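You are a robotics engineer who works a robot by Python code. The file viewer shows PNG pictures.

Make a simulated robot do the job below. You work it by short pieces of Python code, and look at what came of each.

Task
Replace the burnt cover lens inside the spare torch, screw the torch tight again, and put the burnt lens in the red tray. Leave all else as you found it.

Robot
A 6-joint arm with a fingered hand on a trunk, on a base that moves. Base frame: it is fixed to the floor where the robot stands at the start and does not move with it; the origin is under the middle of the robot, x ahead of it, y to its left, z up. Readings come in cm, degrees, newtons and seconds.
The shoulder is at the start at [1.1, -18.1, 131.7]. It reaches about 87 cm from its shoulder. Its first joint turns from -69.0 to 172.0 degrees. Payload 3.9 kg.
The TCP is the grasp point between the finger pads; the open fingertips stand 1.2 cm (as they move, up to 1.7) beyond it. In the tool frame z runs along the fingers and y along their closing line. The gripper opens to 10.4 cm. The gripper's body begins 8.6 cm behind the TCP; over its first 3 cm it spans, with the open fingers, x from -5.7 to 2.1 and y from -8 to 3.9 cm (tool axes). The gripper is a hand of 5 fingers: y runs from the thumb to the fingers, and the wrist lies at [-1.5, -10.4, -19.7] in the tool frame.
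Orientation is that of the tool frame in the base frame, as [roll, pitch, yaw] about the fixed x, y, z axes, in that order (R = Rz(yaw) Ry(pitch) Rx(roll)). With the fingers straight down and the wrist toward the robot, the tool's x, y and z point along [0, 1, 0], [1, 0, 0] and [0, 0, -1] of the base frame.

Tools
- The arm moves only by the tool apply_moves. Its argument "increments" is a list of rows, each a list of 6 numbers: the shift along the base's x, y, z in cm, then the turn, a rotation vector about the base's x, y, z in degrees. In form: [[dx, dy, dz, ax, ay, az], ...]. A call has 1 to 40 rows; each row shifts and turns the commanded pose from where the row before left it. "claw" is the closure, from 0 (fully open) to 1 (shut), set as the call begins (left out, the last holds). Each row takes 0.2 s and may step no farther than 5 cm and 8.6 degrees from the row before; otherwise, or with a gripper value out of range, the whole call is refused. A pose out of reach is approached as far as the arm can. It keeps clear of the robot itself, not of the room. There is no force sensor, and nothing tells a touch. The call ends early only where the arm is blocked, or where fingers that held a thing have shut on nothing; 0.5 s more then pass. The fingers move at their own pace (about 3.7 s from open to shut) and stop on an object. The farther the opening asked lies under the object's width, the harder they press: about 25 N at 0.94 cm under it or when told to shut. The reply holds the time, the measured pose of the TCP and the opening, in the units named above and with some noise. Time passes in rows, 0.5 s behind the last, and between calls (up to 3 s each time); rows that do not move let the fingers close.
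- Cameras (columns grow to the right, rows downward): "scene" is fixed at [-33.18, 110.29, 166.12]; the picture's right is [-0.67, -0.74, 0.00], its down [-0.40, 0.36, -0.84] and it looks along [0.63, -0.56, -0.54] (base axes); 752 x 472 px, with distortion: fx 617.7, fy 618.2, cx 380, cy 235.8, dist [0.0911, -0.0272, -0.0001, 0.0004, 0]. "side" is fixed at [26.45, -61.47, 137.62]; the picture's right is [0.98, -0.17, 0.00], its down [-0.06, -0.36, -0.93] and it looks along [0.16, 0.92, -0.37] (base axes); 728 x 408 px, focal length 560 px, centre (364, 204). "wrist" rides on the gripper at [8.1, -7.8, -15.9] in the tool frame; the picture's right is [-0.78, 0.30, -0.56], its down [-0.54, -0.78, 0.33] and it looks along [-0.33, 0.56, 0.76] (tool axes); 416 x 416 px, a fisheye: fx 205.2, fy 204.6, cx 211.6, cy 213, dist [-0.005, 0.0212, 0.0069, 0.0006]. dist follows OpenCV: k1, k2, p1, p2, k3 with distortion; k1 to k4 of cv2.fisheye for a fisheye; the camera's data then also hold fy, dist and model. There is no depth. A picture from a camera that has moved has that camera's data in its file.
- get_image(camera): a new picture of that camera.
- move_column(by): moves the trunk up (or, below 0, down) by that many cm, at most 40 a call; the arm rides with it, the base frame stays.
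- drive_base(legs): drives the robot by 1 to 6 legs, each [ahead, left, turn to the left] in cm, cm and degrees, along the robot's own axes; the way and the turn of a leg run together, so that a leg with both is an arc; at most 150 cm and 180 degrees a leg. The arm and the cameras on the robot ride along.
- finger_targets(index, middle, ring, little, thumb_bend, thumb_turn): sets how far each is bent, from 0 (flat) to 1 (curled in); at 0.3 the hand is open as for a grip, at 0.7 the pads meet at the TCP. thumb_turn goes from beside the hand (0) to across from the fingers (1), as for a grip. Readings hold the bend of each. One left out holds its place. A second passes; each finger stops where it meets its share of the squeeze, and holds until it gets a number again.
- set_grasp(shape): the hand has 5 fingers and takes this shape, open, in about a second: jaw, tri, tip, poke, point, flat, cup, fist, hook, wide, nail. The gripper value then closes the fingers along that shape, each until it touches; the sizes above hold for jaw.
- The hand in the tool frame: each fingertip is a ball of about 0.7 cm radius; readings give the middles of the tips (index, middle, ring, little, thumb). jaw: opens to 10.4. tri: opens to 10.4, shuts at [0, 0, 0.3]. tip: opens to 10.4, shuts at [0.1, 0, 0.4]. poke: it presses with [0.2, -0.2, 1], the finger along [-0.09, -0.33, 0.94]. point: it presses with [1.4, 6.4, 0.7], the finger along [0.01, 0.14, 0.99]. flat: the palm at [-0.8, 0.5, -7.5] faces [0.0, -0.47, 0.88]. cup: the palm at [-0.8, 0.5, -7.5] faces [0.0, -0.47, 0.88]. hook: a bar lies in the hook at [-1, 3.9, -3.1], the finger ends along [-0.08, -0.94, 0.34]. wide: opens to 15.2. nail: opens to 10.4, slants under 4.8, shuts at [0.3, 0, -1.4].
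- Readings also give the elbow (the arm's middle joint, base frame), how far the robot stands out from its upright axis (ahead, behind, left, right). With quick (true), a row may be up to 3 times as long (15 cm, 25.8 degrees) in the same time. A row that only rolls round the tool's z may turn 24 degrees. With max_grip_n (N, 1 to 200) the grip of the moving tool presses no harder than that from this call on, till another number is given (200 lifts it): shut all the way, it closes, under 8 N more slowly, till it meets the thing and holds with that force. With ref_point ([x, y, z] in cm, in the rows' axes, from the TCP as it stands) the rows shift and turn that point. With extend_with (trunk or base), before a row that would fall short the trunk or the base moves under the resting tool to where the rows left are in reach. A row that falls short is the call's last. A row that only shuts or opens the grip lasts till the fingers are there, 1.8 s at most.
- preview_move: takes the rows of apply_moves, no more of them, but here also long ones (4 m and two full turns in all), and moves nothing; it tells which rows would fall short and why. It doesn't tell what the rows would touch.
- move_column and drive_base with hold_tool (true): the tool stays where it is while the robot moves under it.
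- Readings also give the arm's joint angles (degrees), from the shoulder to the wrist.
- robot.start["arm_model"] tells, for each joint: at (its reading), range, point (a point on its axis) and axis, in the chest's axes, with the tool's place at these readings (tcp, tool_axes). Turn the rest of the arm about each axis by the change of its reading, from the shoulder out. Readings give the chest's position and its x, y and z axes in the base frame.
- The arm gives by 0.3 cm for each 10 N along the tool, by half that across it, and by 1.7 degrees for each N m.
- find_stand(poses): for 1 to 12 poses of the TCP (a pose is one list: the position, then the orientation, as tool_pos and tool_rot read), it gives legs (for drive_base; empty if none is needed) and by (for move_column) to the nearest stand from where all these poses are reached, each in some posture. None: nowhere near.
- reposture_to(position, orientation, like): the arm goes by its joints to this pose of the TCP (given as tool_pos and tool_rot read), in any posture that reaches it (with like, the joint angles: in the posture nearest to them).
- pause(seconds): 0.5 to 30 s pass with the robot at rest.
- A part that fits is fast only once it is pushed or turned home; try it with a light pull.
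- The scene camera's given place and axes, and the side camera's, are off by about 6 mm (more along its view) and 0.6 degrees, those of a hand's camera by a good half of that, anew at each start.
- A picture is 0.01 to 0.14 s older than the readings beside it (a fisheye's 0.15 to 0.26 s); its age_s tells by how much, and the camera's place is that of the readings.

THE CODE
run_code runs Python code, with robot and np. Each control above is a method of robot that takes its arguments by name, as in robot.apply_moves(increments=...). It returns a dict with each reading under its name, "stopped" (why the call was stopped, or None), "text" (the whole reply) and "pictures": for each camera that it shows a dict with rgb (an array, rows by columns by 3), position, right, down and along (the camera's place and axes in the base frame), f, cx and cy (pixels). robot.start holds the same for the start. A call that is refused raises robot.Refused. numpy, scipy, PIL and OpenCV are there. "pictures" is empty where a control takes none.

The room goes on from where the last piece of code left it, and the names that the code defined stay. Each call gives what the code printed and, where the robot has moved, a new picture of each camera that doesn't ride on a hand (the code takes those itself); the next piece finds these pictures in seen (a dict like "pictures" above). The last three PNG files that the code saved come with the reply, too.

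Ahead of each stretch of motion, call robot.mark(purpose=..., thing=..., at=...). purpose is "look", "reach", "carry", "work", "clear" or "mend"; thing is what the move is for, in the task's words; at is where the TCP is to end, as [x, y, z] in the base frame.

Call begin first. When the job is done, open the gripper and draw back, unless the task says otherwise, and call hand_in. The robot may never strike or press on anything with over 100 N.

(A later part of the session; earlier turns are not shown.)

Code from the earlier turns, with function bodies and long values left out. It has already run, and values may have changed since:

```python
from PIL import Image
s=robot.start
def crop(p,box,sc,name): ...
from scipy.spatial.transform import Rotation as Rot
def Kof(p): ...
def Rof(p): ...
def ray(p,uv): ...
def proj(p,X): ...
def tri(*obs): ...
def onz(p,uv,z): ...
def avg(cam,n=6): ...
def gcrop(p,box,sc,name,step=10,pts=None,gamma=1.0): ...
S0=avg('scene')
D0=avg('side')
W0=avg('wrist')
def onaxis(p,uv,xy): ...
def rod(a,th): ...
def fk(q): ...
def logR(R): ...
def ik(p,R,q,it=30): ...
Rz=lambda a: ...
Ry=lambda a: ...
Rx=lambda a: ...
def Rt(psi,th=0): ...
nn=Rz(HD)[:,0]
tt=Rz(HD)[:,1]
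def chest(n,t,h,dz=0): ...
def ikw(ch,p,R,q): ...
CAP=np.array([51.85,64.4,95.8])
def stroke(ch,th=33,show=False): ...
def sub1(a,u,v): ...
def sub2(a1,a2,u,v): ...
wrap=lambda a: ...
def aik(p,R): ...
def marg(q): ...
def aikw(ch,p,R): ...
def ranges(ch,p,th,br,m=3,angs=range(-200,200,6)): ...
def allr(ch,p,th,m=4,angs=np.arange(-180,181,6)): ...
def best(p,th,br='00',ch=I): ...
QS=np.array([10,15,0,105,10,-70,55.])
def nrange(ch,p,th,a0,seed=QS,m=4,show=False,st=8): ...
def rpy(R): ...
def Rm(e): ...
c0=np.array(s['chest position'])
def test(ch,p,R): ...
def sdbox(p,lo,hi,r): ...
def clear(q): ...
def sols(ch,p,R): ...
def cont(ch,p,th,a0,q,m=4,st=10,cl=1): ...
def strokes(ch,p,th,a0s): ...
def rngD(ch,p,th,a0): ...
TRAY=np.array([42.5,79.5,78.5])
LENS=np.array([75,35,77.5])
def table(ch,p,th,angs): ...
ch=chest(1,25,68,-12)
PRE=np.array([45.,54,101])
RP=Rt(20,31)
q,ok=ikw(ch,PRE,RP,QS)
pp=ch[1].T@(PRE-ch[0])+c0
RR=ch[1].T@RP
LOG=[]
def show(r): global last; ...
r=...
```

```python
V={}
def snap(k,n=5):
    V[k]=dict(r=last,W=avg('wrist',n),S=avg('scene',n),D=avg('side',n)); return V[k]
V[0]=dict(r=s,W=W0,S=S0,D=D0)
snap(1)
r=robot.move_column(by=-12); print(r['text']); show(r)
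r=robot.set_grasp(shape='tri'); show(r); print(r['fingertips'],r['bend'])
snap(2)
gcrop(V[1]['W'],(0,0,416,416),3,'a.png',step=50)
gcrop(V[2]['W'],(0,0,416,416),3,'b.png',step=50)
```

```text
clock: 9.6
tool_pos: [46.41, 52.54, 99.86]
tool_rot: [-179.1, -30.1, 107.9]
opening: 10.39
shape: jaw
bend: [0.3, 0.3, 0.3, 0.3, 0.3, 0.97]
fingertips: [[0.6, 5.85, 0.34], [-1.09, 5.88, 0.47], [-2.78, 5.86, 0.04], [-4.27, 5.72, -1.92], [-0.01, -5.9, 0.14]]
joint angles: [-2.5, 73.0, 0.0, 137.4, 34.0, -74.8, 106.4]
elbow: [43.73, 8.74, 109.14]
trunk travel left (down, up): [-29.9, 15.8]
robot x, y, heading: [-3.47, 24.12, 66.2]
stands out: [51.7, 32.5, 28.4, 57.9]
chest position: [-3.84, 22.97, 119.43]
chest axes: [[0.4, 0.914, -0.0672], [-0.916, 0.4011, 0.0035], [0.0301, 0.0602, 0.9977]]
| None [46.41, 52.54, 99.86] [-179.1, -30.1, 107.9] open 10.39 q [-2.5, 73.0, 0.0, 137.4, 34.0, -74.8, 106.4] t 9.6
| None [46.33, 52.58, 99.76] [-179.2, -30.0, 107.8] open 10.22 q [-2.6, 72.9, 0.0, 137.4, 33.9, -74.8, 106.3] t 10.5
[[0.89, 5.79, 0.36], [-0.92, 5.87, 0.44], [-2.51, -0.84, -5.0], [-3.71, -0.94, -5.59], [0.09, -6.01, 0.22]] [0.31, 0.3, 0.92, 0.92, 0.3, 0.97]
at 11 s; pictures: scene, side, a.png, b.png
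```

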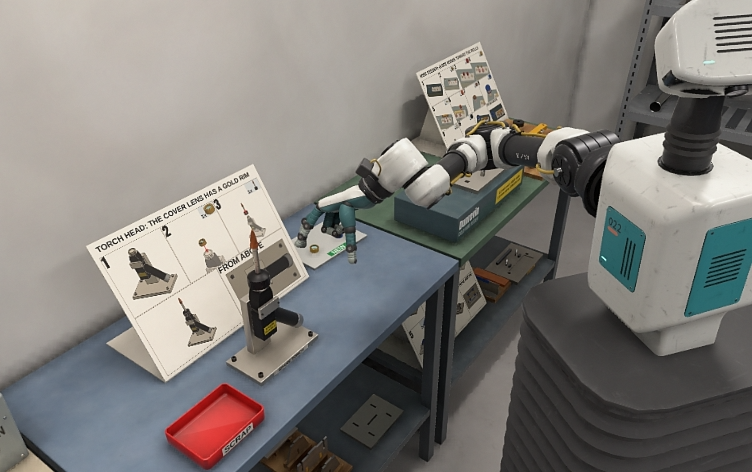

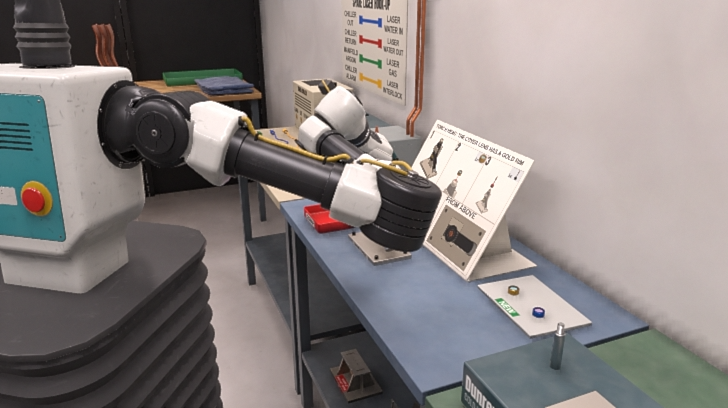

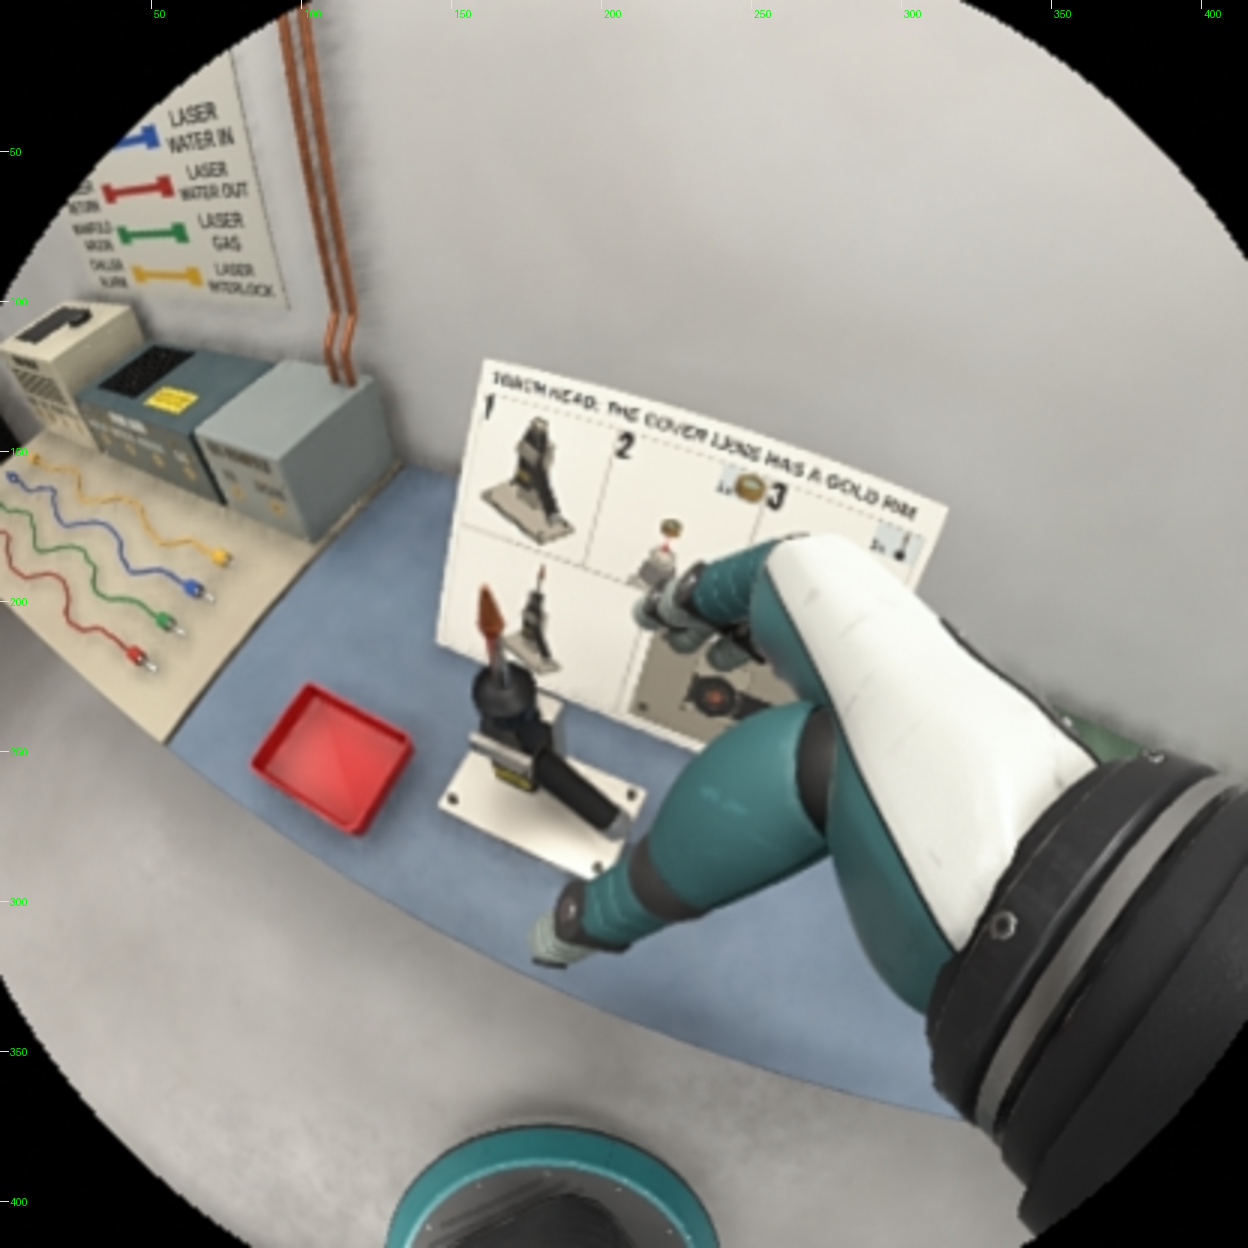

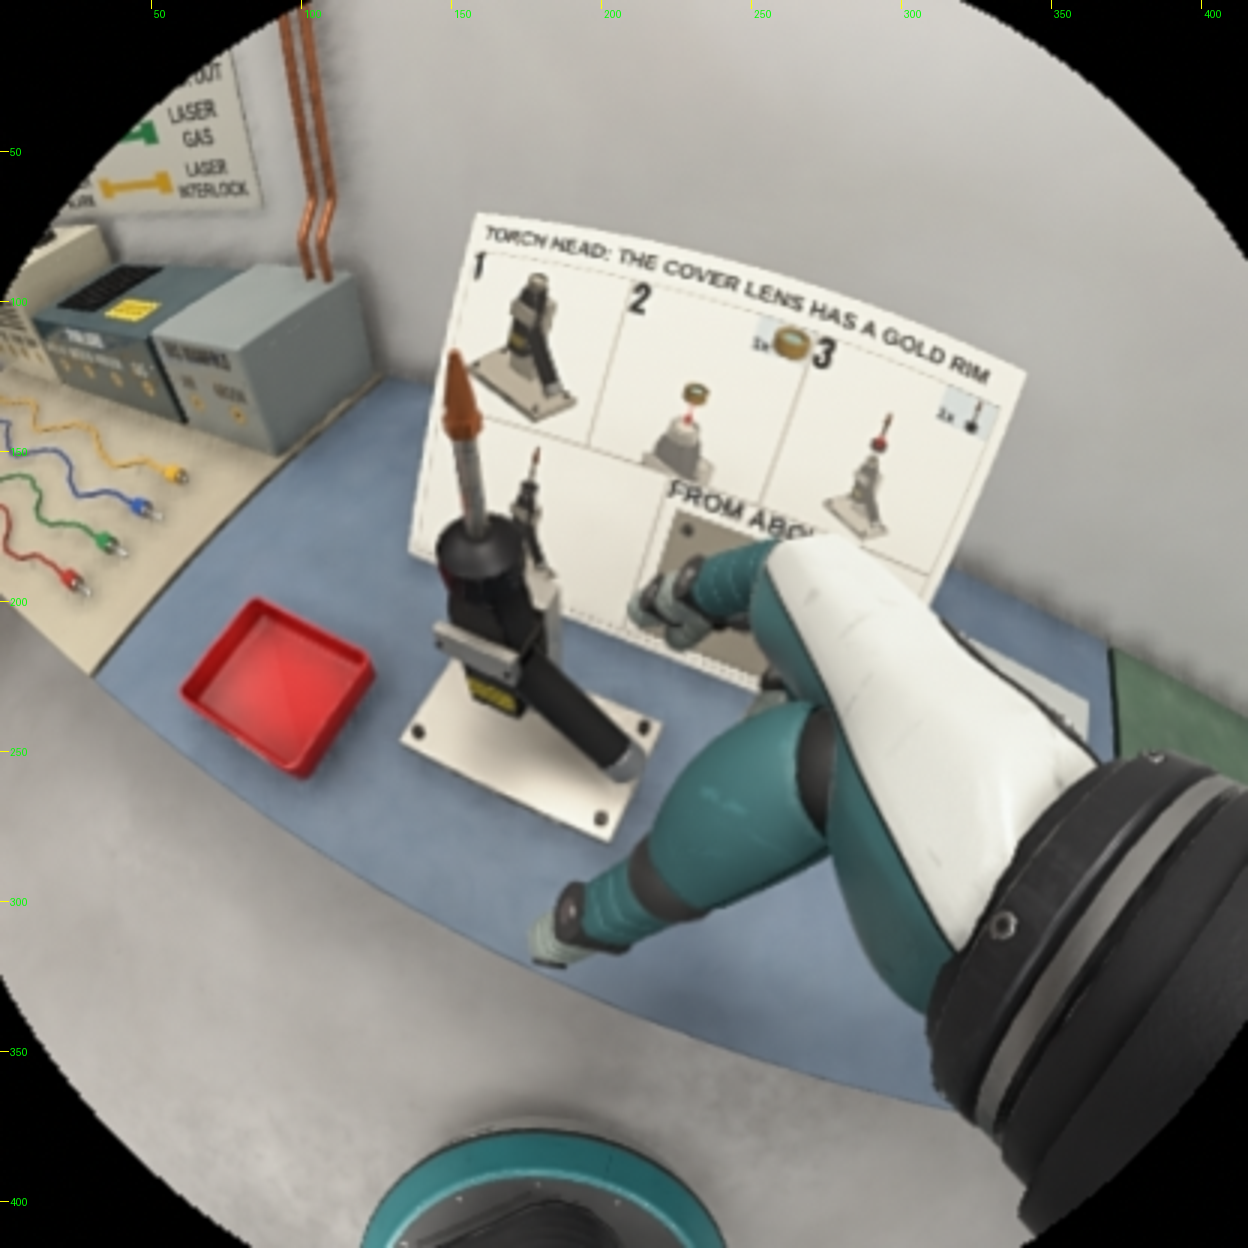

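```python
from scipy.spatial.transform import Slerp
def pose(r=None):
    r=r or last; return np.array(r['tool_pos'],float),Rm(r['tool_rot'])
def chnow(r=None):
    r=r or last; return np.array(r['chest position']),Rot.from_matrix(np.array(r['chest axes']).T).as_matrix()
def psith(R):
    up=R[2]; return np.degrees(np.arctan2(R[1,1],R[0,1])),np.degrees(np.arctan2(up[0],-up[2])),np.degrees(np.arcsin(up[1]))
def path(start,wps,v=3.0,w=7.0,smooth=1.5):
    P=[np.array(start[0],float)]+[np.array(x[0],float) for x in wps]; Rr=Rot.from_matrix([start[1]]+[x[1] for x in wps])
    T=[0]
    for i in range(len(wps)):
        vv=wps[i][2] if len(wps[i])>2 else v
        T.append(T[-1]+max(np.linalg.norm(P[i+1]-P[i])/vv,np.degrees((Rr[i+1]*Rr[i].inv()).magnitude())/w,.05))
    n=int(np.ceil(T[-1]+smooth)); sl=Slerp(T,Rr); out=[]
    for t in np.linspace(-smooth/2,T[-1]+smooth/2,n+1):
        ts=np.clip(t+np.linspace(-smooth/2,smooth/2,9),0,T[-1])
        out.append((np.mean([np.interp(ts,T,np.array(P)[:,k]) for k in range(3)],1),sl(ts).mean().as_matrix()))
    return out
def rows_of(ps):
    return [[float(x) for x in np.r_[b[0]-a[0],Rot.from_matrix(b[1]@a[1].T).as_rotvec(degrees=True)]] for a,b in zip(ps[:-1],ps[1:])]
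def check(ps,every=3):
    c=chnow(); q=np.array(last['joint angles'],float)
    for i,(p,R) in enumerate(ps):
        q,ok=ikw(c,p,R,q)
        if i%every==0 or not ok or i==len(ps)-1: print(i,ok,p.round(1),round(psith(R)[0]),q.round(0),round(clear(q),1),(c[1]@fk(q)[2][2]+c[0]).round(0))
def prev(ps): print(robot.preview_move(increments=rows_of(ps))['text'])
CMD=pose(); print(robot.preview_move(increments=[[0]*6])['text']); print(CMD[0]+np.array(last['fingertips'])@CMD[1].T)
print(tri((V[1]['W'],(161.3,195)),(V[2]['W'],(151,116.5))),tri((V[1]['W'],(161.3,195)),(V[2]['W'],(151,116.5)),(S0,(250.3,229.5))))
hdir=lambda a:Rz(a)[:,1]
ps=path(CMD,[(CAP-6*hdir(-45)+[0,0,1.5],Rt(-45,31)),(CAP,Rt(-55,31))])
check(ps)
ps2=ps+[(CAP,Rt(a,31)) for a in range(-45,106,10)]
check(ps2,100);prev(ps2)
table(chnow(),CAP,31,range(-70,111,15))
```

```text
every row is in reach
fingertips at the last pose, as now bent (base frame): [[51.7, 55.2, 99.9], [52.2, 53.8, 98.9], [47.2, 47.8, 102.9], [47.5, 46.5, 102.8], [40.8, 50.7, 99.7]]
[[ 51.53  55.29  99.82]
 [ 52.08  53.86  98.85]
 [ 47.03  47.89 102.84]
 [ 47.35  46.59 102.76]
 [ 40.56  50.88  99.69]]
(array([ 51.55,  64.24, 107.2 ]), [0.06, 0.06]) (array([ 51.86,  64.56, 107.02]), [0.23, 0.12, 0.3])
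0 True [46.3 52.6 99.8] 18 [ -3.  72.   0. 137.  33. -75. 106.] 20.9 [ 44.   8. 109.]
3 True [46.6 54.4 99.2] 3 [-25. 115.   0. 136.  29. -61. 160.] 20.6 [ 45.  16. 130.]
4 False [46.8 55.2 98.9] -4 [-29. 127.   0. 135.  32. -61. 172.] 18.5 [ 44.  21. 134.]
5 False [46.9 56.  98.6] -10 [-32. 137.   0. 134.  38. -60. 172.] 16.1 [ 41.  26. 137.]
6 False [47.  56.8 98.4] -17 [-34. 147.   0. 132.  46. -58. 172.] 13.8 [ 38.  30. 139.]
7 False [47.2 57.6 98.1] -24 [-35. 147.   0. 130.  52. -55. 172.] 13.8 [ 38.  30. 139.]
8 False [47.3 58.5 97.9] -31 [-37. 147.   0. 129.  59. -52. 172.] 13.9 [ 39.  31. 138.]
9 False [47.5 59.3 97.6] -38 [-38. 147.   0. 127.  66. -48. 172.] 14.0 [ 39.  31. 138.]
10 False [47.9 60.3 97.2] -44 [-40. 147.   0. 124.  74. -44. 172.] 14.1 [ 39.  32. 137.]
11 False [49.4 62.  96.7] -49 [-44. 147.   0. 119.  84. -41. 172.] 14.4 [ 40.  33. 136.]
12 False [51.2 63.7 96. ] -53 [-47. 147.   0. 112.  96. -40. 172.] 14.7 [ 40.  34. 134.]
13 False [51.8 64.4 95.8] -55 [-49. 147.   0. 109. 101. -40. 172.] 14.9 [ 40.  34. 134.]
0 True [46.3 52.6 99.8] 18 [ -3.  72.   0. 137.  33. -75. 106.] 20.9 [ 44.   8. 109.]
4 False [46.8 55.2 98.9] -4 [-29. 127.   0. 135.  32. -61. 172.] 18.5 [ 44.  21. 134.]
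5 False [46.9 56.  98.6] -10 [-32. 137.   0. 134.  38. -60. 172.] 16.1 [ 41.  26. 137.]
6 False [47.  56.8 98.4] -17 [-34. 147.   0. 132.  46. -58. 172.] 13.8 [ 38.  30. 139.]
7 False [47.2 57.6 98.1] -24 [-35. 147.   0. 130.  52. -55. 172.] 13.8 [ 38.  30. 139.]
8 False [47.3 58.5 97.9] -31 [-37. 147.   0. 129.  59. -52. 172.] 13.9 [ 39.  31. 138.]
9 False [47.5 59.3 97.6] -38 [-38. 147.   0. 127.  66. -48. 172.] 14.0 [ 39.  31. 138.]
10 False [47.9 60.3 97.2] -44 [-40. 147.   0. 124.  74. -44. 172.] 14.1 [ 39.  32. 137.]
11 False [49.4 62.  96.7] -49 [-44. 147.   0. 119.  84. -41. 172.] 14.4 [ 40.  33. 136.]
12 False [51.2 63.7 96. ] -53 [-47. 147.   0. 112.  96. -40. 172.] 14.7 [ 40.  34. 134.]
13 False [51.8 64.4 95.8] -55 [-49. 147.   0. 109. 101. -40. 172.] 14.9 [ 40.  34. 134.]
14 False [51.8 64.4 95.8] -45 [-48. 147.   0. 111.  84. -42. 172.] 14.8 [ 40.  34. 134.]
15 False [51.8 64.4 95.8] -35 [-47. 147.   0. 112.  71. -44. 172.] 14.7 [ 40.  34. 135.]
16 False [51.8 64.4 95.8] -25 [-46. 147.   0. 113.  59. -44. 172.] 14.6 [ 40.  33. 135.]
17 False [51.8 64.4 95.8] -15 [-45. 147.   0. 112.  47. -43. 172.] 14.5 [ 40.  33. 135.]
18 False [51.8 64.4 95.8] -5 [-44. 147.   0. 112.  36. -41. 172.] 14.4 [ 40.  33. 136.]
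19 False [51.8 64.4 95.8] 5 [-43. 142.   0. 110.  26. -36. 172.] 15.7 [ 41.  30. 135.]
20 False [51.8 64.4 95.8] 15 [-43. 136.   0. 107.  16. -28. 172.] 16.9 [ 43.  28. 133.]
21 False [51.8 64.4 95.8] 25 [-43. 132.   0. 102.   3. -18. 172.] 17.8 [ 44.  26. 132.]
22 False [51.8 64.4 95.8] 35 [-44. 130.   0.  92. -24.  -3. 172.] 18.2 [ 44.  26. 132.]
23 False [51.8 64.4 95.8] 45 [-44. 128.   0.  90.  -9.   5. 172.] 18.7 [ 45.  25. 131.]
28 False [51.8 64.4 95.8] 95 [-66. 142.   0.  51.  39.  67. 105.] 17.0 [ 43.  35. 125.]
29 False [51.8 64.4 95.8] 105 [-66. 144.   0.  38.  39.  80. 103.] 16.7 [ 42.  36. 126.]
every row is in reach
fingertips at the last pose, as now bent (base frame): [[49.6, 69.7, 96.0], [51.0, 70.1, 95.0], [56.8, 64.8, 98.9], [58.1, 65.0, 98.8], [53.4, 58.6, 95.7]]
-70 True [  55.   -3.    0.   57.  -52. -112.  131.] 7.3 [ 23.  46. 101.] [ 38.  70. 112.]
-55 True [  48.   -3.    0.   71.  -51. -105.  115.] 5.0 [23. 43. 98.] [ 36.  66. 112.]
-40 True [ 42.  -1.   0.  82. -46. -99. 101.] 3.0 [22. 41. 95.] [ 36.  62. 112.]
-25 True [ 38.   2.   0.  92. -36. -95.  88.] 1.7 [23. 38. 94.] [ 38.  58. 112.]
-10 True [ 35.   7.   0.  99. -22. -92.  77.] 1.4 [25. 36. 93.] [ 40.  55. 112.]
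5 True [ 32.  14.   0. 104.  -5. -89.  68.] 2.5 [29. 32. 92.] [ 42.  52. 112.]
20 True [ 30.  23.   0. 105.  13. -85.  60.] 4.8 [32. 29. 93.] [ 46.  50. 112.]
35 True [ 30.  31.   0. 103.  31. -81.  49.] 7.6 [36. 27. 95.] [ 50.  49. 112.]
50 True [ 33.  36.   0.  97.  48. -79.  34.] 9.8 [38. 26. 97.] [ 54.  49. 112.]
65 True [ 39.  37.   0.  88.  60. -83.  16.] 11.3 [39. 28. 99.] [ 58.  50. 112.]
80 True [ 48.  35.   0.  74.  67. -91.  -2.] 12.7 [ 40.  31. 102.] [ 61.  52. 112.]
95 True [  60.   31.    0.   55.   65. -101.  -22.] 14.9 [ 40.  36. 106.] [ 64.  55. 112.]
110 False [  83.   26.    0.   16.   51. -104.  -50.] 15.4 [ 39.  41. 116.] [ 65.  58. 112.]
at 11 s; pictures: scene, side
```

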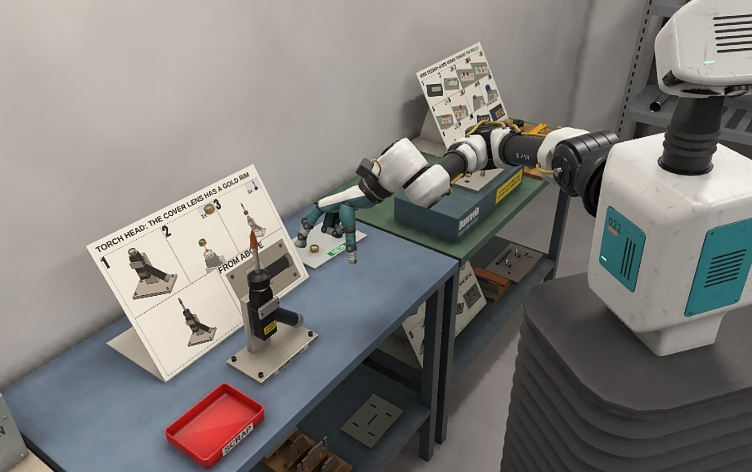

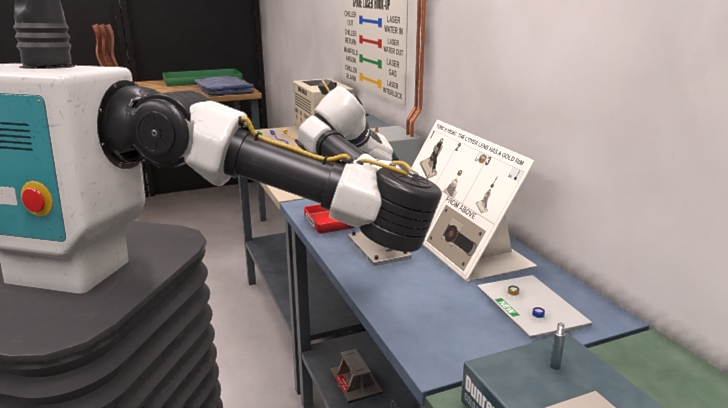

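```python
CAP=np.array([51.8,64.45,95.8])
A1=(CAP-5.5*hdir(12)+[0,0,1.5],Rt(12,31))
ps=path(CMD,[A1,(CAP-2*hdir(-10)+[0,0,.8],Rt(-10,31)),(CAP-1*hdir(-30)+[0,0,.6],Rt(-30,31)),(CAP+[0,0,.5],Rt(-55,31))],v=2.5)
check(ps,1);prev(ps)
```

```text
0 True [46.3 52.6 99.8] 18 [ -3.  72.   0. 137.  33. -75. 106.] 20.9 [ 44.   8. 109.]
1 True [46.9 53.2 99.5] 18 [-11.  86.   0. 135.  33. -64. 118.] 22.8 [ 45.   8. 116.]
2 True [48.5 54.7 99. ] 16 [-19. 100.   0. 131.  30. -53. 133.] 22.5 [ 46.  11. 123.]
3 True [50.2 56.4 98.3] 15 [-25. 110.   0. 125.  27. -46. 144.] 21.5 [ 46.  14. 128.]
4 True [51.9 58.  97.7] 13 [-31. 117.   0. 120.  24. -40. 154.] 20.3 [ 45.  18. 130.]
5 True [52.6 59.5 97.2] 9 [-35. 125.   0. 117.  24. -40. 165.] 19.1 [ 45.  21. 132.]
6 False [52.3 60.6 97. ] 2 [-38. 133.   0. 117.  28. -43. 172.] 17.4 [ 43.  25. 134.]
7 False [51.8 61.6 96.8] -5 [-40. 141.   0. 117.  34. -45. 172.] 15.5 [ 41.  30. 136.]
8 False [51.5 62.5 96.6] -12 [-42. 147.   0. 116.  42. -46. 172.] 14.2 [ 39.  32. 137.]
9 False [51.4 63.  96.5] -19 [-43. 147.   0. 116.  50. -46. 172.] 14.3 [ 39.  33. 136.]
10 False [51.3 63.3 96.4] -25 [-44. 147.   0. 115.  58. -46. 172.] 14.4 [ 40.  33. 136.]
11 False [51.4 63.7 96.4] -32 [-45. 147.   0. 115.  67. -45. 172.] 14.5 [ 40.  33. 135.]
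12 False [51.5 63.9 96.4] -39 [-46. 147.   0. 114.  76. -43. 172.] 14.6 [ 40.  33. 135.]
13 False [51.6 64.1 96.3] -46 [-47. 147.   0. 112.  86. -42. 172.] 14.7 [ 40.  34. 134.]
14 False [51.8 64.4 96.3] -53 [-48. 147.   0. 110.  97. -41. 172.] 14.8 [ 40.  34. 134.]
15 False [51.8 64.4 96.3] -55 [-49. 147.   0. 109. 102. -40. 172.] 14.8 [ 40.  34. 134.]
every row is in reach
fingertips at the last pose, as now bent (base frame): [[56.0, 60.1, 96.5], [54.8, 59.2, 95.5], [47.6, 62.3, 99.3], [46.5, 61.6, 99.2], [48.6, 69.2, 96.2]]
at 11 s; pictures: scene, side
```

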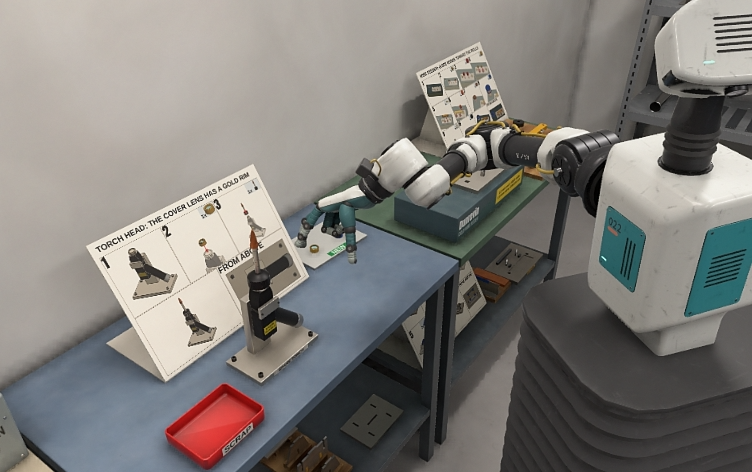

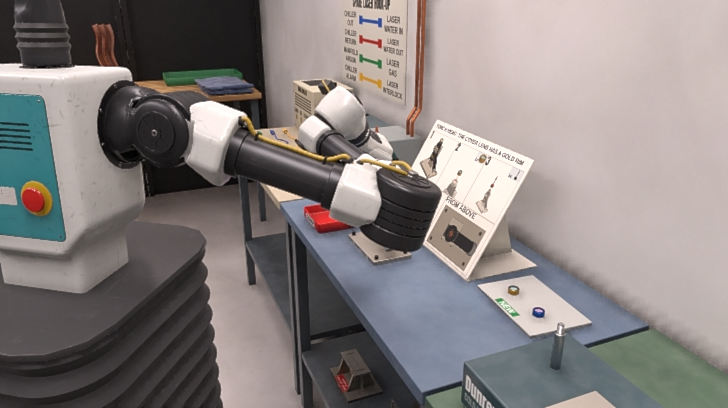

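```python
c=chnow(); qa=np.array(last['joint angles'])
for a in(0,-20,-40,-55):
    A1=(CAP-7*hdir(a)+[0,0,1.5],Rt(a,31))
    q,ok=ikw(c,*A1,[35,7,0,99,-22,-92,77]);print(a,A1[0],q,ok,clear(q))
    for f in np.linspace(0,1,6):
        t_,R_,P,A=fk(qa+f*(q-qa)); p=c[1]@t_+c[0]; R_=c[1]@R_
        ft=p+np.array(last['fingertips'])@R_.T
        print('   ',p.round(1),np.round(psith(R_)),np.linalg.norm(ft[:,:2]-CAP[:2],axis=1).min().round(1))
```

```text
0 [51.8  57.45 97.3 ] [ 23.59  23.8    0.   117.42  -0.56 -96.89  76.85] True 4.0115270792951865
    [ 46.1  52.6 100.1] [18. 30. -1.] 9.1
    [ 49.5  53.2 100.8] [14. 32.  3.] 9.5
    [ 52.   53.6 100.7] [ 9. 34.  5.] 10.7
    [53.3 54.3 99.8] [ 5. 34.  5.] 11.3
    [53.2 55.6 98.6] [ 1. 33.  3.] 10.0
    [51.8 57.4 97.3] [ 0. 31. -0.] 8.4
-20 [49.41 57.87 97.3 ] [  29.34    5.36    0.    111.39  -30.53 -102.19   79.89] True -0.4203301334240752
    [ 46.1  52.6 100.1] [18. 30. -1.] 9.1
    [ 51.1  53.3 101.5] [ 9. 35.  6.] 10.5
    [ 54.3  53.4 101.4] [-1. 38.  8.] 11.3
    [ 55.2  53.9 100. ] [-9. 38.  7.] 9.6
    [53.6 55.4 98.3] [-16.  36.   4.] 8.2
    [49.4 57.9 97.3] [-20.  31.  -0.] 8.4
-40 [47.3  59.09 97.3 ] [  35.03   -5.33    0.     99.45  -51.59 -105.29   92.98] True -0.17796189463065915
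    [ 46.1  52.6 100.1] [18. 30. -1.] 9.1
    [ 53.2  53.2 101.9] [ 4. 38.  6.] 12.2
    [ 57.4  52.8 101.2] [-12.  42.   7.] 10.2
    [57.7 53.3 99. ] [-25.  42.   5.] 8.5
    [54.2 55.5 97. ] [-34.  37.   2.] 5.9
    [47.3 59.1 97.3] [-40.  31.   0.] 8.4
-55 [46.07 60.43 97.3 ] [  40.67   -8.91    0.     87.29  -59.9  -110.97  107.26] True 1.7198941418705518
    [ 46.1  52.6 100.1] [18. 30. -1.] 9.1
    [ 55.2  52.8 101.9] [-2. 39.  5.] 11.6
    [ 60.1  51.8 100.5] [-21.  44.   4.] 10.7
    [59.8 52.5 97.4] [-37.  42.   0.] 8.9
    [54.8 55.7 95.5] [-48.  37.  -1.] 4.2
    [46.1 60.4 97.3] [-55.  31.  -0.] 8.4
at 11 s; pictures: none, as the robot has not moved
```

```python
A1=(CAP-7*hdir(-3)+[0,0,1.5],Rt(-3,31))
q,ok=ikw(c,*A1,[35,7,0,99,-22,-92,77]);print(q)
robot.mark(purpose='reach',thing='torch nose',at=CAP.tolist())
r=robot.reposture_to(position=A1[0].tolist(),orientation=rpy(A1[1]).tolist(),like=q.tolist()); show(r); print(r['chest position'])
CMD=A1
snap(3)
gcrop(V[3]['W'],(0,0,416,416),3,'a.png',step=50)
```

```text
[ 24.51  20.61   0.   116.99  -5.34 -98.38  76.86]
| None [51.29, 57.44, 97.4] [179.8, -31.0, 87.3] open 10.22 q [24.7, 50.9, 0.0, 113.7, -156.8, 93.2, -91.2] t 17.6
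[-3.94, 23.07, 119.51]
at 18 s; pictures: scene, side, a.png
```

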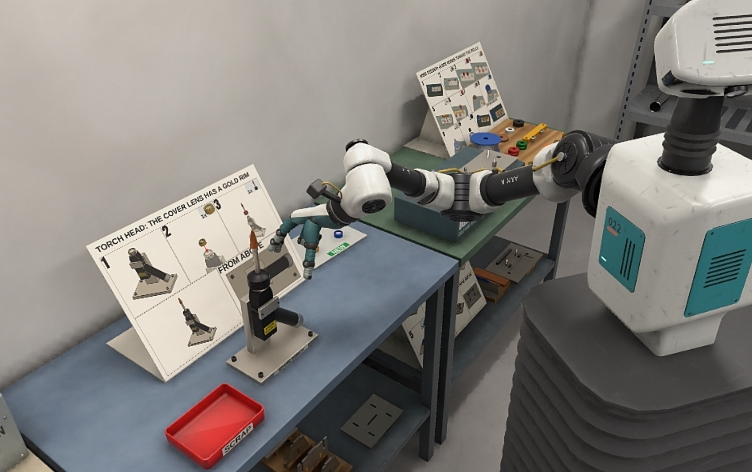

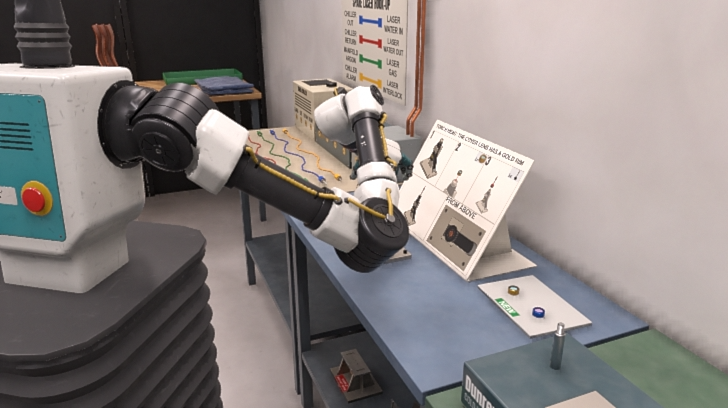

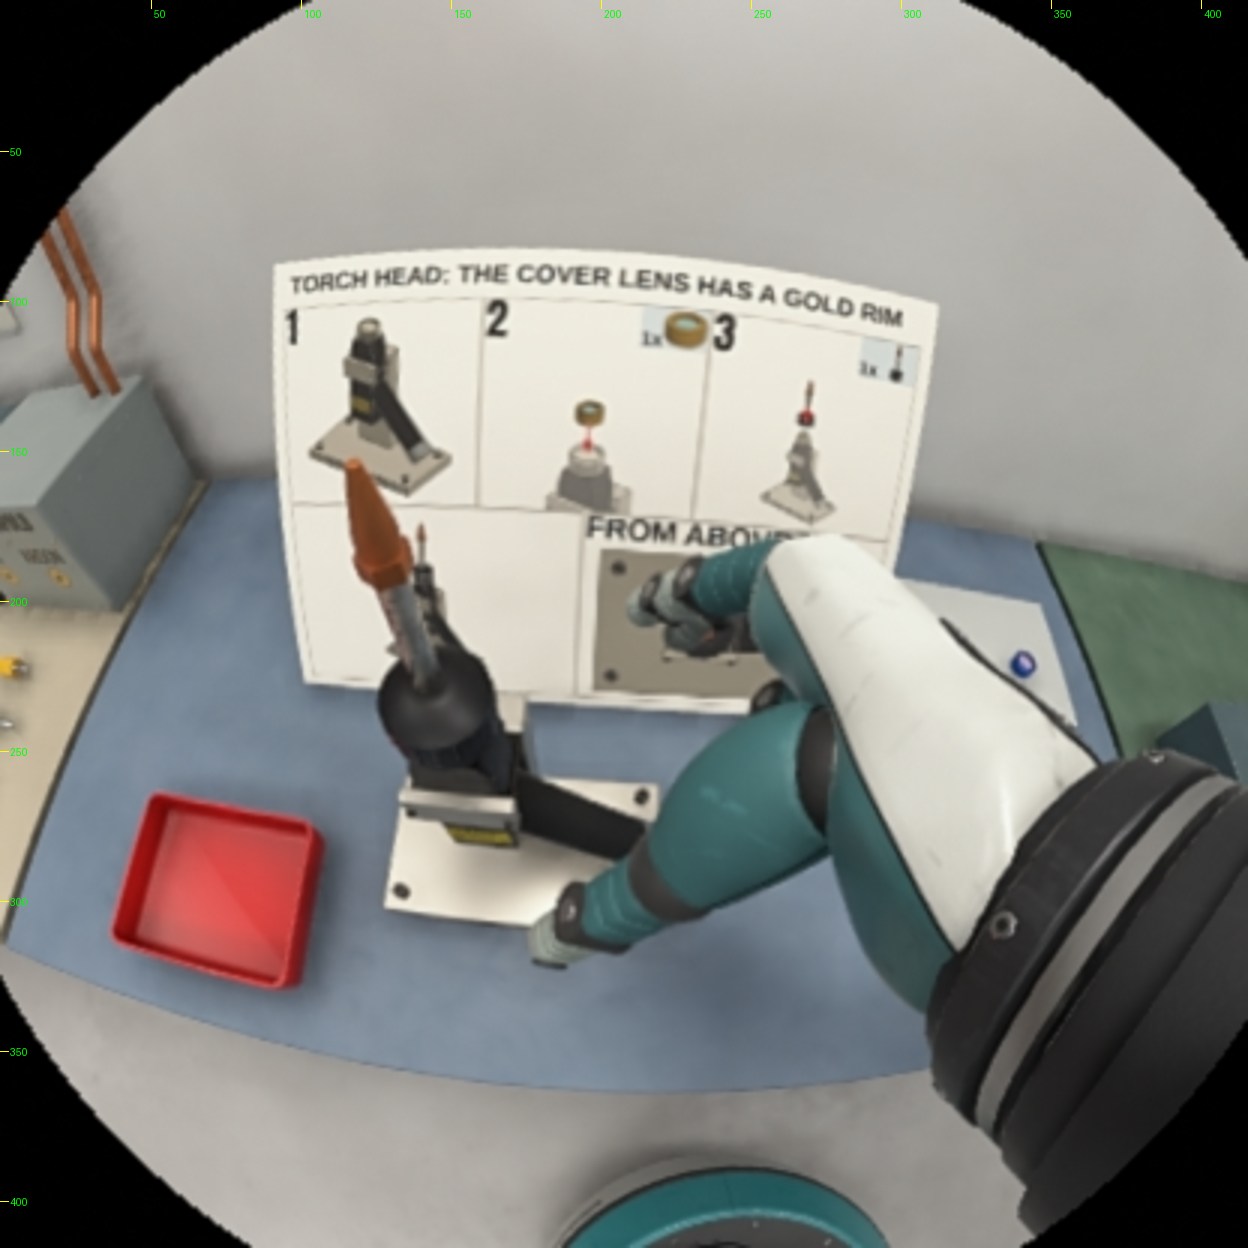

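```python
c=chnow()
for end in(-55,100):
    ps=path(CMD,[(CAP,Rt(5,31)),(CAP,Rt(end,31))],v=3,w=8)
    check(ps,2);prev(ps)
for a in range(-55,100,15):
    fs=robot.find_stand(poses=[list(CAP)+list(rpy(Rt(a,31)))])
    print(a,fs['legs'],fs['by'],[(q.round(0).astype(int).tolist(),round(float(clear(q)),1)) for q in sols(c,CAP,Rt(a,31))])
```

```text
0 True [51.4 57.5 97.3] -3 [  24.   52.    0.  113. -156.   92.  -91.] 14.7 [ 42.  18. 101.]
2 True [51.6 60.8 96.6] 1 [  28.   45.    0.  108. -160.   90.  -99.] 12.5 [40. 22. 99.]
4 False [51.8 64.4 95.8] 0 [  33.   36.    0.  102. -164.   90. -104.] 9.9 [38. 26. 97.]
5 False [51.8 64.4 95.8] -8 [  34.   32.    0.  104. -164.   96. -100.] 8.8 [37. 28. 97.]
6 False [51.8 64.4 95.8] -15 [  35.   29.    0.  106. -164.  102.  -97.] 7.9 [36. 29. 96.]
7 False [51.8 64.4 95.8] -23 [  36.   26.    0.  108. -164.  108.  -95.] 7.2 [35. 31. 96.]
8 False [51.8 64.4 95.8] -31 [  37.   23.    0.  109. -164.  114.  -93.] 6.6 [34. 32. 96.]
9 False [51.8 64.4 95.8] -38 [  38.   20.    0.  111. -164.  115.  -91.] 6.0 [32. 33. 96.]
10 False [51.8 64.4 95.8] -46 [  39.   18.    0.  114. -164.  115.  -88.] 5.5 [31. 35. 95.]
11 False [51.8 64.4 95.8] -52 [  40.   15.    0.  116. -164.  115.  -85.] 5.1 [30. 36. 95.]
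12 False [51.8 64.4 95.8] -55 [  40.   14.    0.  118. -164.  115.  -84.] 4.9 [30. 36. 95.]
would fall short: row 4, 5, 6, 7, 8, 9, 10, 11 (row 4: joint 4 at its end (1 is at the shoulder); short by 0.8 cm and 2.0 degrees; another posture of the arm reaches the last pose; with extend_with the robot looks for a place from which the rows are in reach)
fingertips at the last pose, as now bent (base frame): [[55.9, 60.2, 96.0], [54.7, 59.3, 95.0], [47.3, 62.2, 99.2], [46.2, 61.5, 99.3], [48.4, 69.4, 95.6]]
0 True [51.4 57.5 97.3] -3 [  24.   52.    0.  113. -156.   92.  -91.] 14.7 [ 42.  18. 101.]
2 True [51.6 61.  96.5] 1 [  28.   44.    0.  107. -160.   89. -100.] 12.3 [40. 22. 99.]
4 True [51.8 64.4 95.8] 11 [  31.   41.    0.   99. -155.   81. -112.] 11.6 [39. 24. 99.]
6 True [51.8 64.4 95.8] 27 [  31.   46.    0.   92. -138.   71. -129.] 13.1 [ 41.  22. 100.]
8 True [51.8 64.4 95.8] 43 [  33.   46.    0.   82. -123.   68. -152.] 13.6 [ 41.  23. 101.]
10 False [51.8 64.4 95.8] 59 [  39.   44.    0.   70. -113.   73. -172.] 13.6 [ 41.  25. 101.]
11 False [51.8 64.4 95.8] 67 [  43.   42.    0.   62. -110.   77. -172.] 13.7 [ 41.  27. 102.]
12 False [51.8 64.4 95.8] 74 [  48.   40.    0.   53. -110.   83. -172.] 14.2 [ 41.  29. 103.]
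13 False [51.8 64.4 95.8] 82 [  55.   38.    0.   42. -112.   88. -172.] 15.2 [ 41.  32. 105.]
14 False [51.8 64.4 95.8] 90 [  65.   36.    0.   26. -117.   91. -172.] 16.6 [ 42.  35. 109.]
15 False [51.8 64.4 95.8] 97 [  82.   35.    0.    2. -125.   88. -172.] 16.9 [ 42.  37. 117.]
16 False [51.8 64.4 95.8] 100 [  80.   35.    0.    2. -124.   89. -172.] 16.9 [ 42.  37. 116.]
would fall short: row 11, 12, 13, 14, 15 (row 11: joint 6 at its end (1 is at the shoulder); short by 0.1 cm and 8.0 degrees; another posture of the arm reaches the last pose; with extend_with the robot looks for a place from which the rows are in reach)
fingertips at the last pose, as now bent (base frame): [[49.9, 70.0, 96.0], [51.3, 70.4, 95.0], [56.8, 64.6, 99.2], [58.1, 64.8, 99.3], [52.7, 58.5, 95.6]]
-55 [] -10.0 [([48, -3, 0, 71, -51, -105, 115], 4.9)]
-40 [] 0.0 [([42, -1, 0, 82, -46, -99, 101], 3.0), ([41, 14, 0, 98, 147, 111, -89], 5.1)]
-25 [] 0.0 [([38, 2, 0, 92, -36, -94, 88], 1.7), ([37, 22, 0, 103, 163, 105, -94], 6.1)]
-10 [] 0.0 [([34, 7, 0, 99, -22, -91, 77], 1.4)]
5 [] 0.0 [([32, 15, 0, 104, -5, -89, 68], 2.5), ([32, 38, 0, 101, -162, 86, -107], 10.7)]
20 [] 0.0 [([30, 23, 0, 105, 13, -85, 60], 4.9), ([31, 44, 0, 95, -146, 75, -121], 12.6)]
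35 [] 0.0 [([30, 31, 0, 103, 31, -81, 49], 7.7), ([31, 46, 0, 87, -131, 69, -140], 13.5), ([-44, 145, 0, 85, -117, -5, -54], 14.8)]
50 [] 0.0 [([33, 36, 0, 97, 48, -79, 34], 9.9), ([-44, 140, 0, 100, 108, 13, 63], 16.0), ([-47, 146, 0, 79, -134, -20, -48], 15.0)]
65 [] -10.0 [([39, 37, 0, 88, 60, -83, 16], 11.3), ([-50, 134, 0, 86, 51, 26, 103], 17.7), ([-52, 146, 0, 67, -138, -37, -51], 15.3)]
80 [[7.5, 0.0, 0.0]] 0.0 [([48, 35, 0, 74, 67, -91, -2], 12.7), ([51, 39, 0, 49, -110, 86, 155], 14.6), ([-59, 137, 0, 70, 41, 46, 107], 17.5)]
95 [[7.5, -7.5, 0.0]] 0.0 [([60, 31, 0, 55, 65, -101, -22], 14.9), ([65, 35, 0, 28, -117, 95, 134], 16.5)]
at 18 s; pictures: scene, side
```

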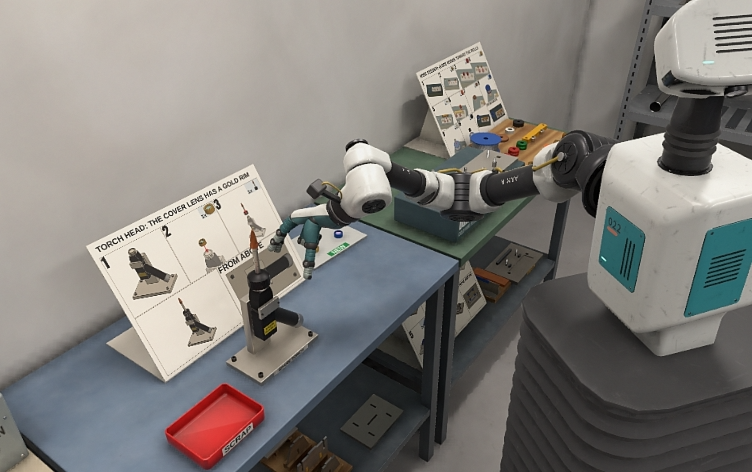

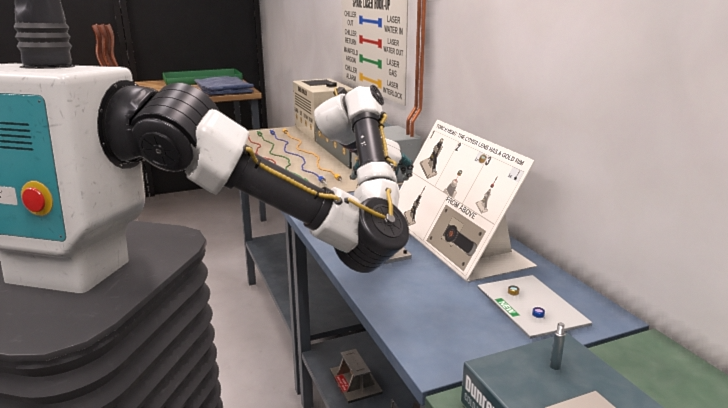

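```python
def smin(q):
    t,Rc,P,A=fk(q);J=np.r_[np.cross(A,P[4]-P).T,20*A.T];return round(float(np.sign(np.linalg.det(J))*np.linalg.svd(J)[1][-1]),1)
print(smin(np.array([34,7,0,99,-22,-91,77.])),smin(np.array(V[2]['r']['joint angles'])),smin(np.array(V[1]['r']['joint angles'])))
for p,a,th in[((55,48,110),15,45),((58,50,113),25,55),((60,45,110),25,45),((60,40,105),20,35),((56,55,114),25,60),((55,55,114),25,75)]:
    print(p,a,th)
    for q in sols(c,p,Rt(a,th)): print('    ',q.round(0),round(float(clear(q)),1),smin(q))
d=np.abs(V[3]['S']['rgb'].astype(int)-V[2]['S']['rgb']).clip(0,63).astype(np.uint8)*4
Image.fromarray(d).save('a.png')
```

```text
-14.7 0.4 -3.1
(55, 48, 110) 15 45
(58, 50, 113) 25 55
(60, 45, 110) 25 45
(60, 40, 105) 20 35
(56, 55, 114) 25 60
(55, 55, 114) 25 75
at 18 s; pictures: a.png
```

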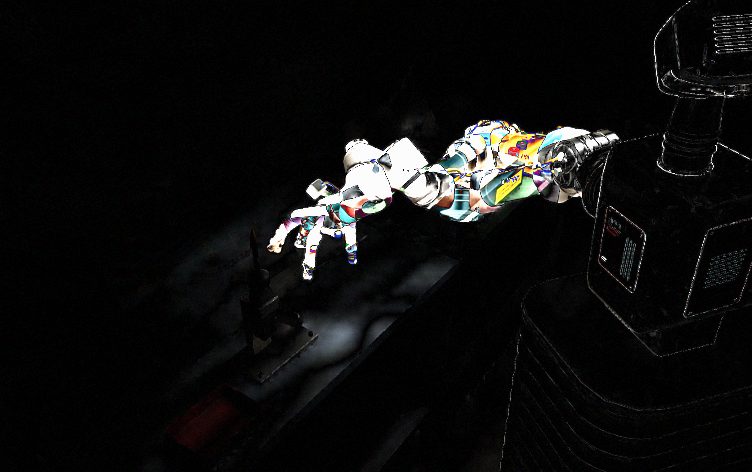

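```python
def jpath(qa,qb,n=7):
    for f in np.linspace(0,1,n):
        t_,R_,P,A=fk(qa+f*(qb-qa)); p=c[1]@t_+c[0]; print('      ',p.round(0),end='')
    print()
print('the last one, if straight:');jpath(np.array(V[2]['r']['joint angles']),np.array(V[3]['r']['joint angles']))
qa=np.array(last['joint angles'])
for p,a,th in[((40,52,105),25,40),((42,56,110),30,50),((46,58,112),30,55),((48,60,113),35,60),((36,52,104),35,40),((46,55,101),25,31)]:
    print(p,a,th); so=sols(c,p,Rt(a,th))
    for q in so: print('    ',q.round(0),round(float(clear(q)),1),smin(q))
    f=[q for q in so if q[5]>0 and q[1]<80]; g=[q for q in so if q[5]<0 and q[1]<60]
    if f and g: jpath(f[0],g[0])
    if g: jpath(qa,g[0])
```

```text
the last one, if straight:
       [ 46.  53. 100.]       [ 47.  58. 114.]       [ 42.  59. 124.]       [ 34.  60. 126.]       [ 31.  62. 117.]       [ 38.  63. 105.]       [51. 58. 98.]
(40, 52, 105) 25 40
(42, 56, 110) 30 50
(46, 58, 112) 30 55
(48, 60, 113) 35 60
     [  14.   80.    0.   99.  -85.   36. -123.] 22.6 2.3
     [   1.   94.    0.  100.  -67.   21. -130.] 22.8 -1.8
(36, 52, 104) 35 40
(46, 55, 101) 25 31
     [ 10.  56.   0. 133.  36. -83.  86.] 15.4 -3.1
     [  12.   79.    0.  116. -123.   63.  -98.] 22.5 4.4
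     [-11.  91.   0. 134.  36. -55. 115.] 22.9 2.9
     [ -13.  121.    0.  116. -120.   30.  -65.] 19.5 -2.7
       [ 46.  55. 101.]       [ 34.  60. 112.]       [ 34.  60. 126.]       [ 42.  58. 131.]       [ 51.  58. 125.]       [ 52.  57. 113.]       [ 46.  55. 101.]
       [51. 58. 98.]       [ 37.  65. 107.]       [ 30.  63. 122.]       [ 37.  59. 131.]       [ 47.  58. 128.]       [ 51.  58. 115.]       [ 46.  55. 101.]
at 18 s; pictures: none, as the robot has not moved
```

```python
def test2(p,R):
    r=robot.preview_move(increments=rows_of([CMD,(np.array(p,float),R)]))
    return r['text'].split('\n')[0].split('degrees;',1)[-1][:60]
for d in(-3,0,3,6,9):
  for a in(-10,-17):
    p=CAP-d*np.array([.55,.83,0])
    print(d,a,test2(p,Rt(a,31)),[(q.round(0).astype(int).tolist(),round(float(clear(q)),1)) for q in sols(c,p,Rt(a,31))])
print(last['text'])
```

```text
-3 -10  another posture of the arm reaches the last pose; with exte [([39, 7, 0, 91, -22, -88, 78], 2.8)]
-3 -17  another posture of the arm reaches the last pose; with exte [([40, 5, 0, 88, -29, -89, 83], 2.9)]
0 -10  another posture of the arm reaches the last pose; with exte [([34, 7, 0, 99, -22, -91, 77], 1.4)]
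0 -17  another posture of the arm reaches the last pose; with exte [([36, 4, 0, 96, -29, -93, 82], 1.4)]
3 -10  another posture of the arm reaches the last pose; with exte [([30, 7, 0, 106, -22, -95, 76], 0.2)]
3 -17  another posture of the arm reaches the last pose; with exte [([32, 4, 0, 103, -30, -96, 81], 0.1)]
6 -10  another posture of the arm reaches the last pose; with exte [([27, 7, 0, 113, -23, -97, 75], -0.9), ([-40, 145, 0, 125, 36, -53, -167], 14.7)]
6 -17  another posture of the arm reaches the last pose; with exte [([28, 3, 0, 110, -30, -98, 79], -1.0)]
9 -10  another posture of the arm reaches the last pose; with exte [([23, 7, 0, 119, -23, -100, 75], -1.8), ([-38, 140, 0, 131, 33, -59, -168], 15.8)]
9 -17  another posture of the arm reaches the last pose; with exte [([25, 3, 0, 116, -31, -101, 78], -2.2)]
clock: 17.6
tool_pos: [51.29, 57.44, 97.4]
tool_rot: [179.8, -31.0, 87.3]
opening: 10.22
shape: tri
bend: [0.31, 0.3, 0.95, 0.96, 0.3, 0.97]
fingertips: [[0.89, 5.79, 0.36], [-0.92, 5.87, 0.44], [-2.49, -0.67, -5.45], [-3.66, -0.8, -6.26], [0.09, -6.01, 0.22]]
joint angles: [24.7, 50.9, 0.0, 113.7, -156.8, 93.2, -91.2]
elbow: [41.44, 18.66, 100.56]
trunk travel left (down, up): [-29.9, 15.8]
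robot x, y, heading: [-3.47, 24.12, 66.1]
stands out: [56.7, 32.5, 28.4, 51.9]
chest position: [-3.94, 23.07, 119.51]
chest axes: [[0.4, 0.914, -0.0678], [-0.916, 0.4012, 0.0034], [0.0303, 0.0607, 0.9977]]
at 18 s; pictures: scene, side
```

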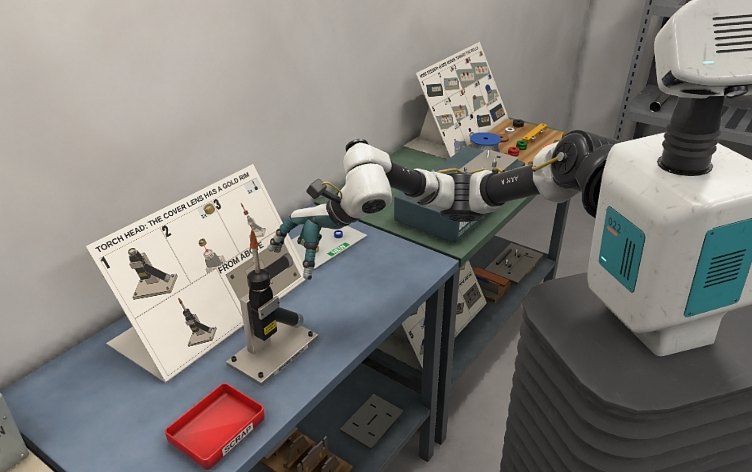

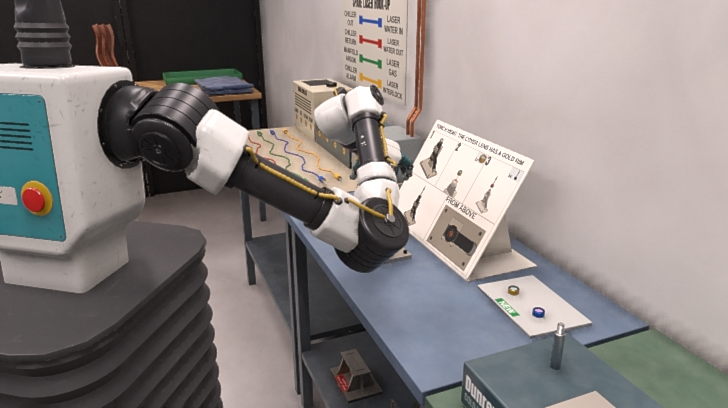

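```python
A2=(CAP-6*hdir(-17)+[0,0,16.5],Rt(-17,31))
robot.mark(purpose='mend',thing='wrist posture for the torch nose',at=A2[0].tolist())
r=robot.move_column(by=15); show(r); c=chnow(); print(c)
so=sols(c,*A2); print([(q.round(0).tolist(),round(float(clear(q)),1),smin(q)) for q in so])
CMD=pose(); print(test2(*A2))
for q in so: jpath(np.array(r['joint angles']),q,9)
```

```text
| None [51.46, 57.52, 112.28] [179.9, -31.0, 87.0] open 10.22 q [23.1, 46.7, 0.0, 110.5, -160.2, 92.8, -94.7] t 20.0
(array([ -4.45,  21.29, 134.58]), array([[ 0.4 , -0.92,  0.  ],
       [ 0.92,  0.4 , -0.  ],
       [-0.  ,  0.  ,  1.  ]]))
[([28.0, 6.0, 0.0, 106.0, -28.0, -98.0, 80.0], -0.7, -14.9)]
 another posture of the arm reaches the last pose; with exte
       [ 51.  57. 112.]       [ 42.  67. 120.]       [ 36.  69. 131.]       [ 37.  66. 142.]       [ 43.  61. 147.]       [ 52.  57. 144.]       [ 57.  56. 135.]       [ 57.  57. 123.]       [ 50.  59. 112.]
at 20 s; pictures: scene, side
```

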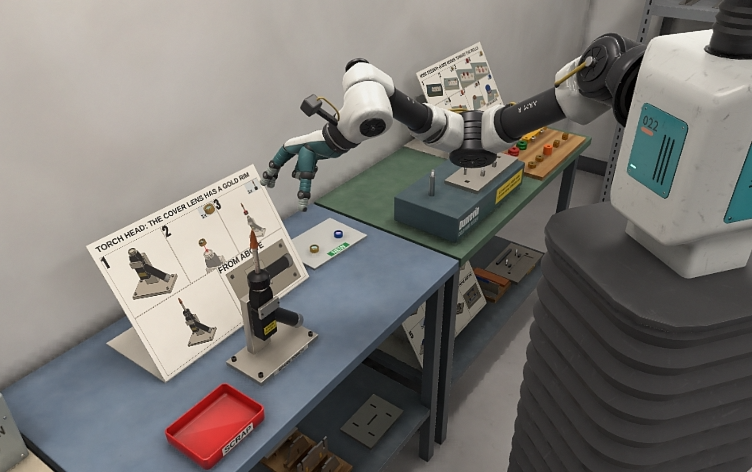

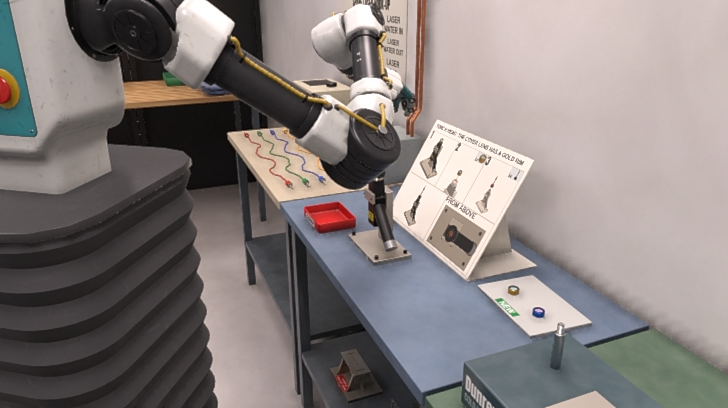

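```python
snap(4)
r=robot.reposture_to(position=A2[0].tolist(),orientation=rpy(A2[1]).tolist(),like=so[0].tolist()); show(r)
snap(5)
gcrop(V[5]['W'],(0,0,416,416),3,'a.png',step=50)
```

```text
Traceback (most recent call last):
  File "code29", line 3, in <module>
    r=robot.reposture_to(position=A2[0].tolist(),orientation=rpy(A2[1]).tolist(),like=so[0].tolist()); show(r)
Refused: it found no way there; nothing moved
at 20 s; pictures: scene, side
```

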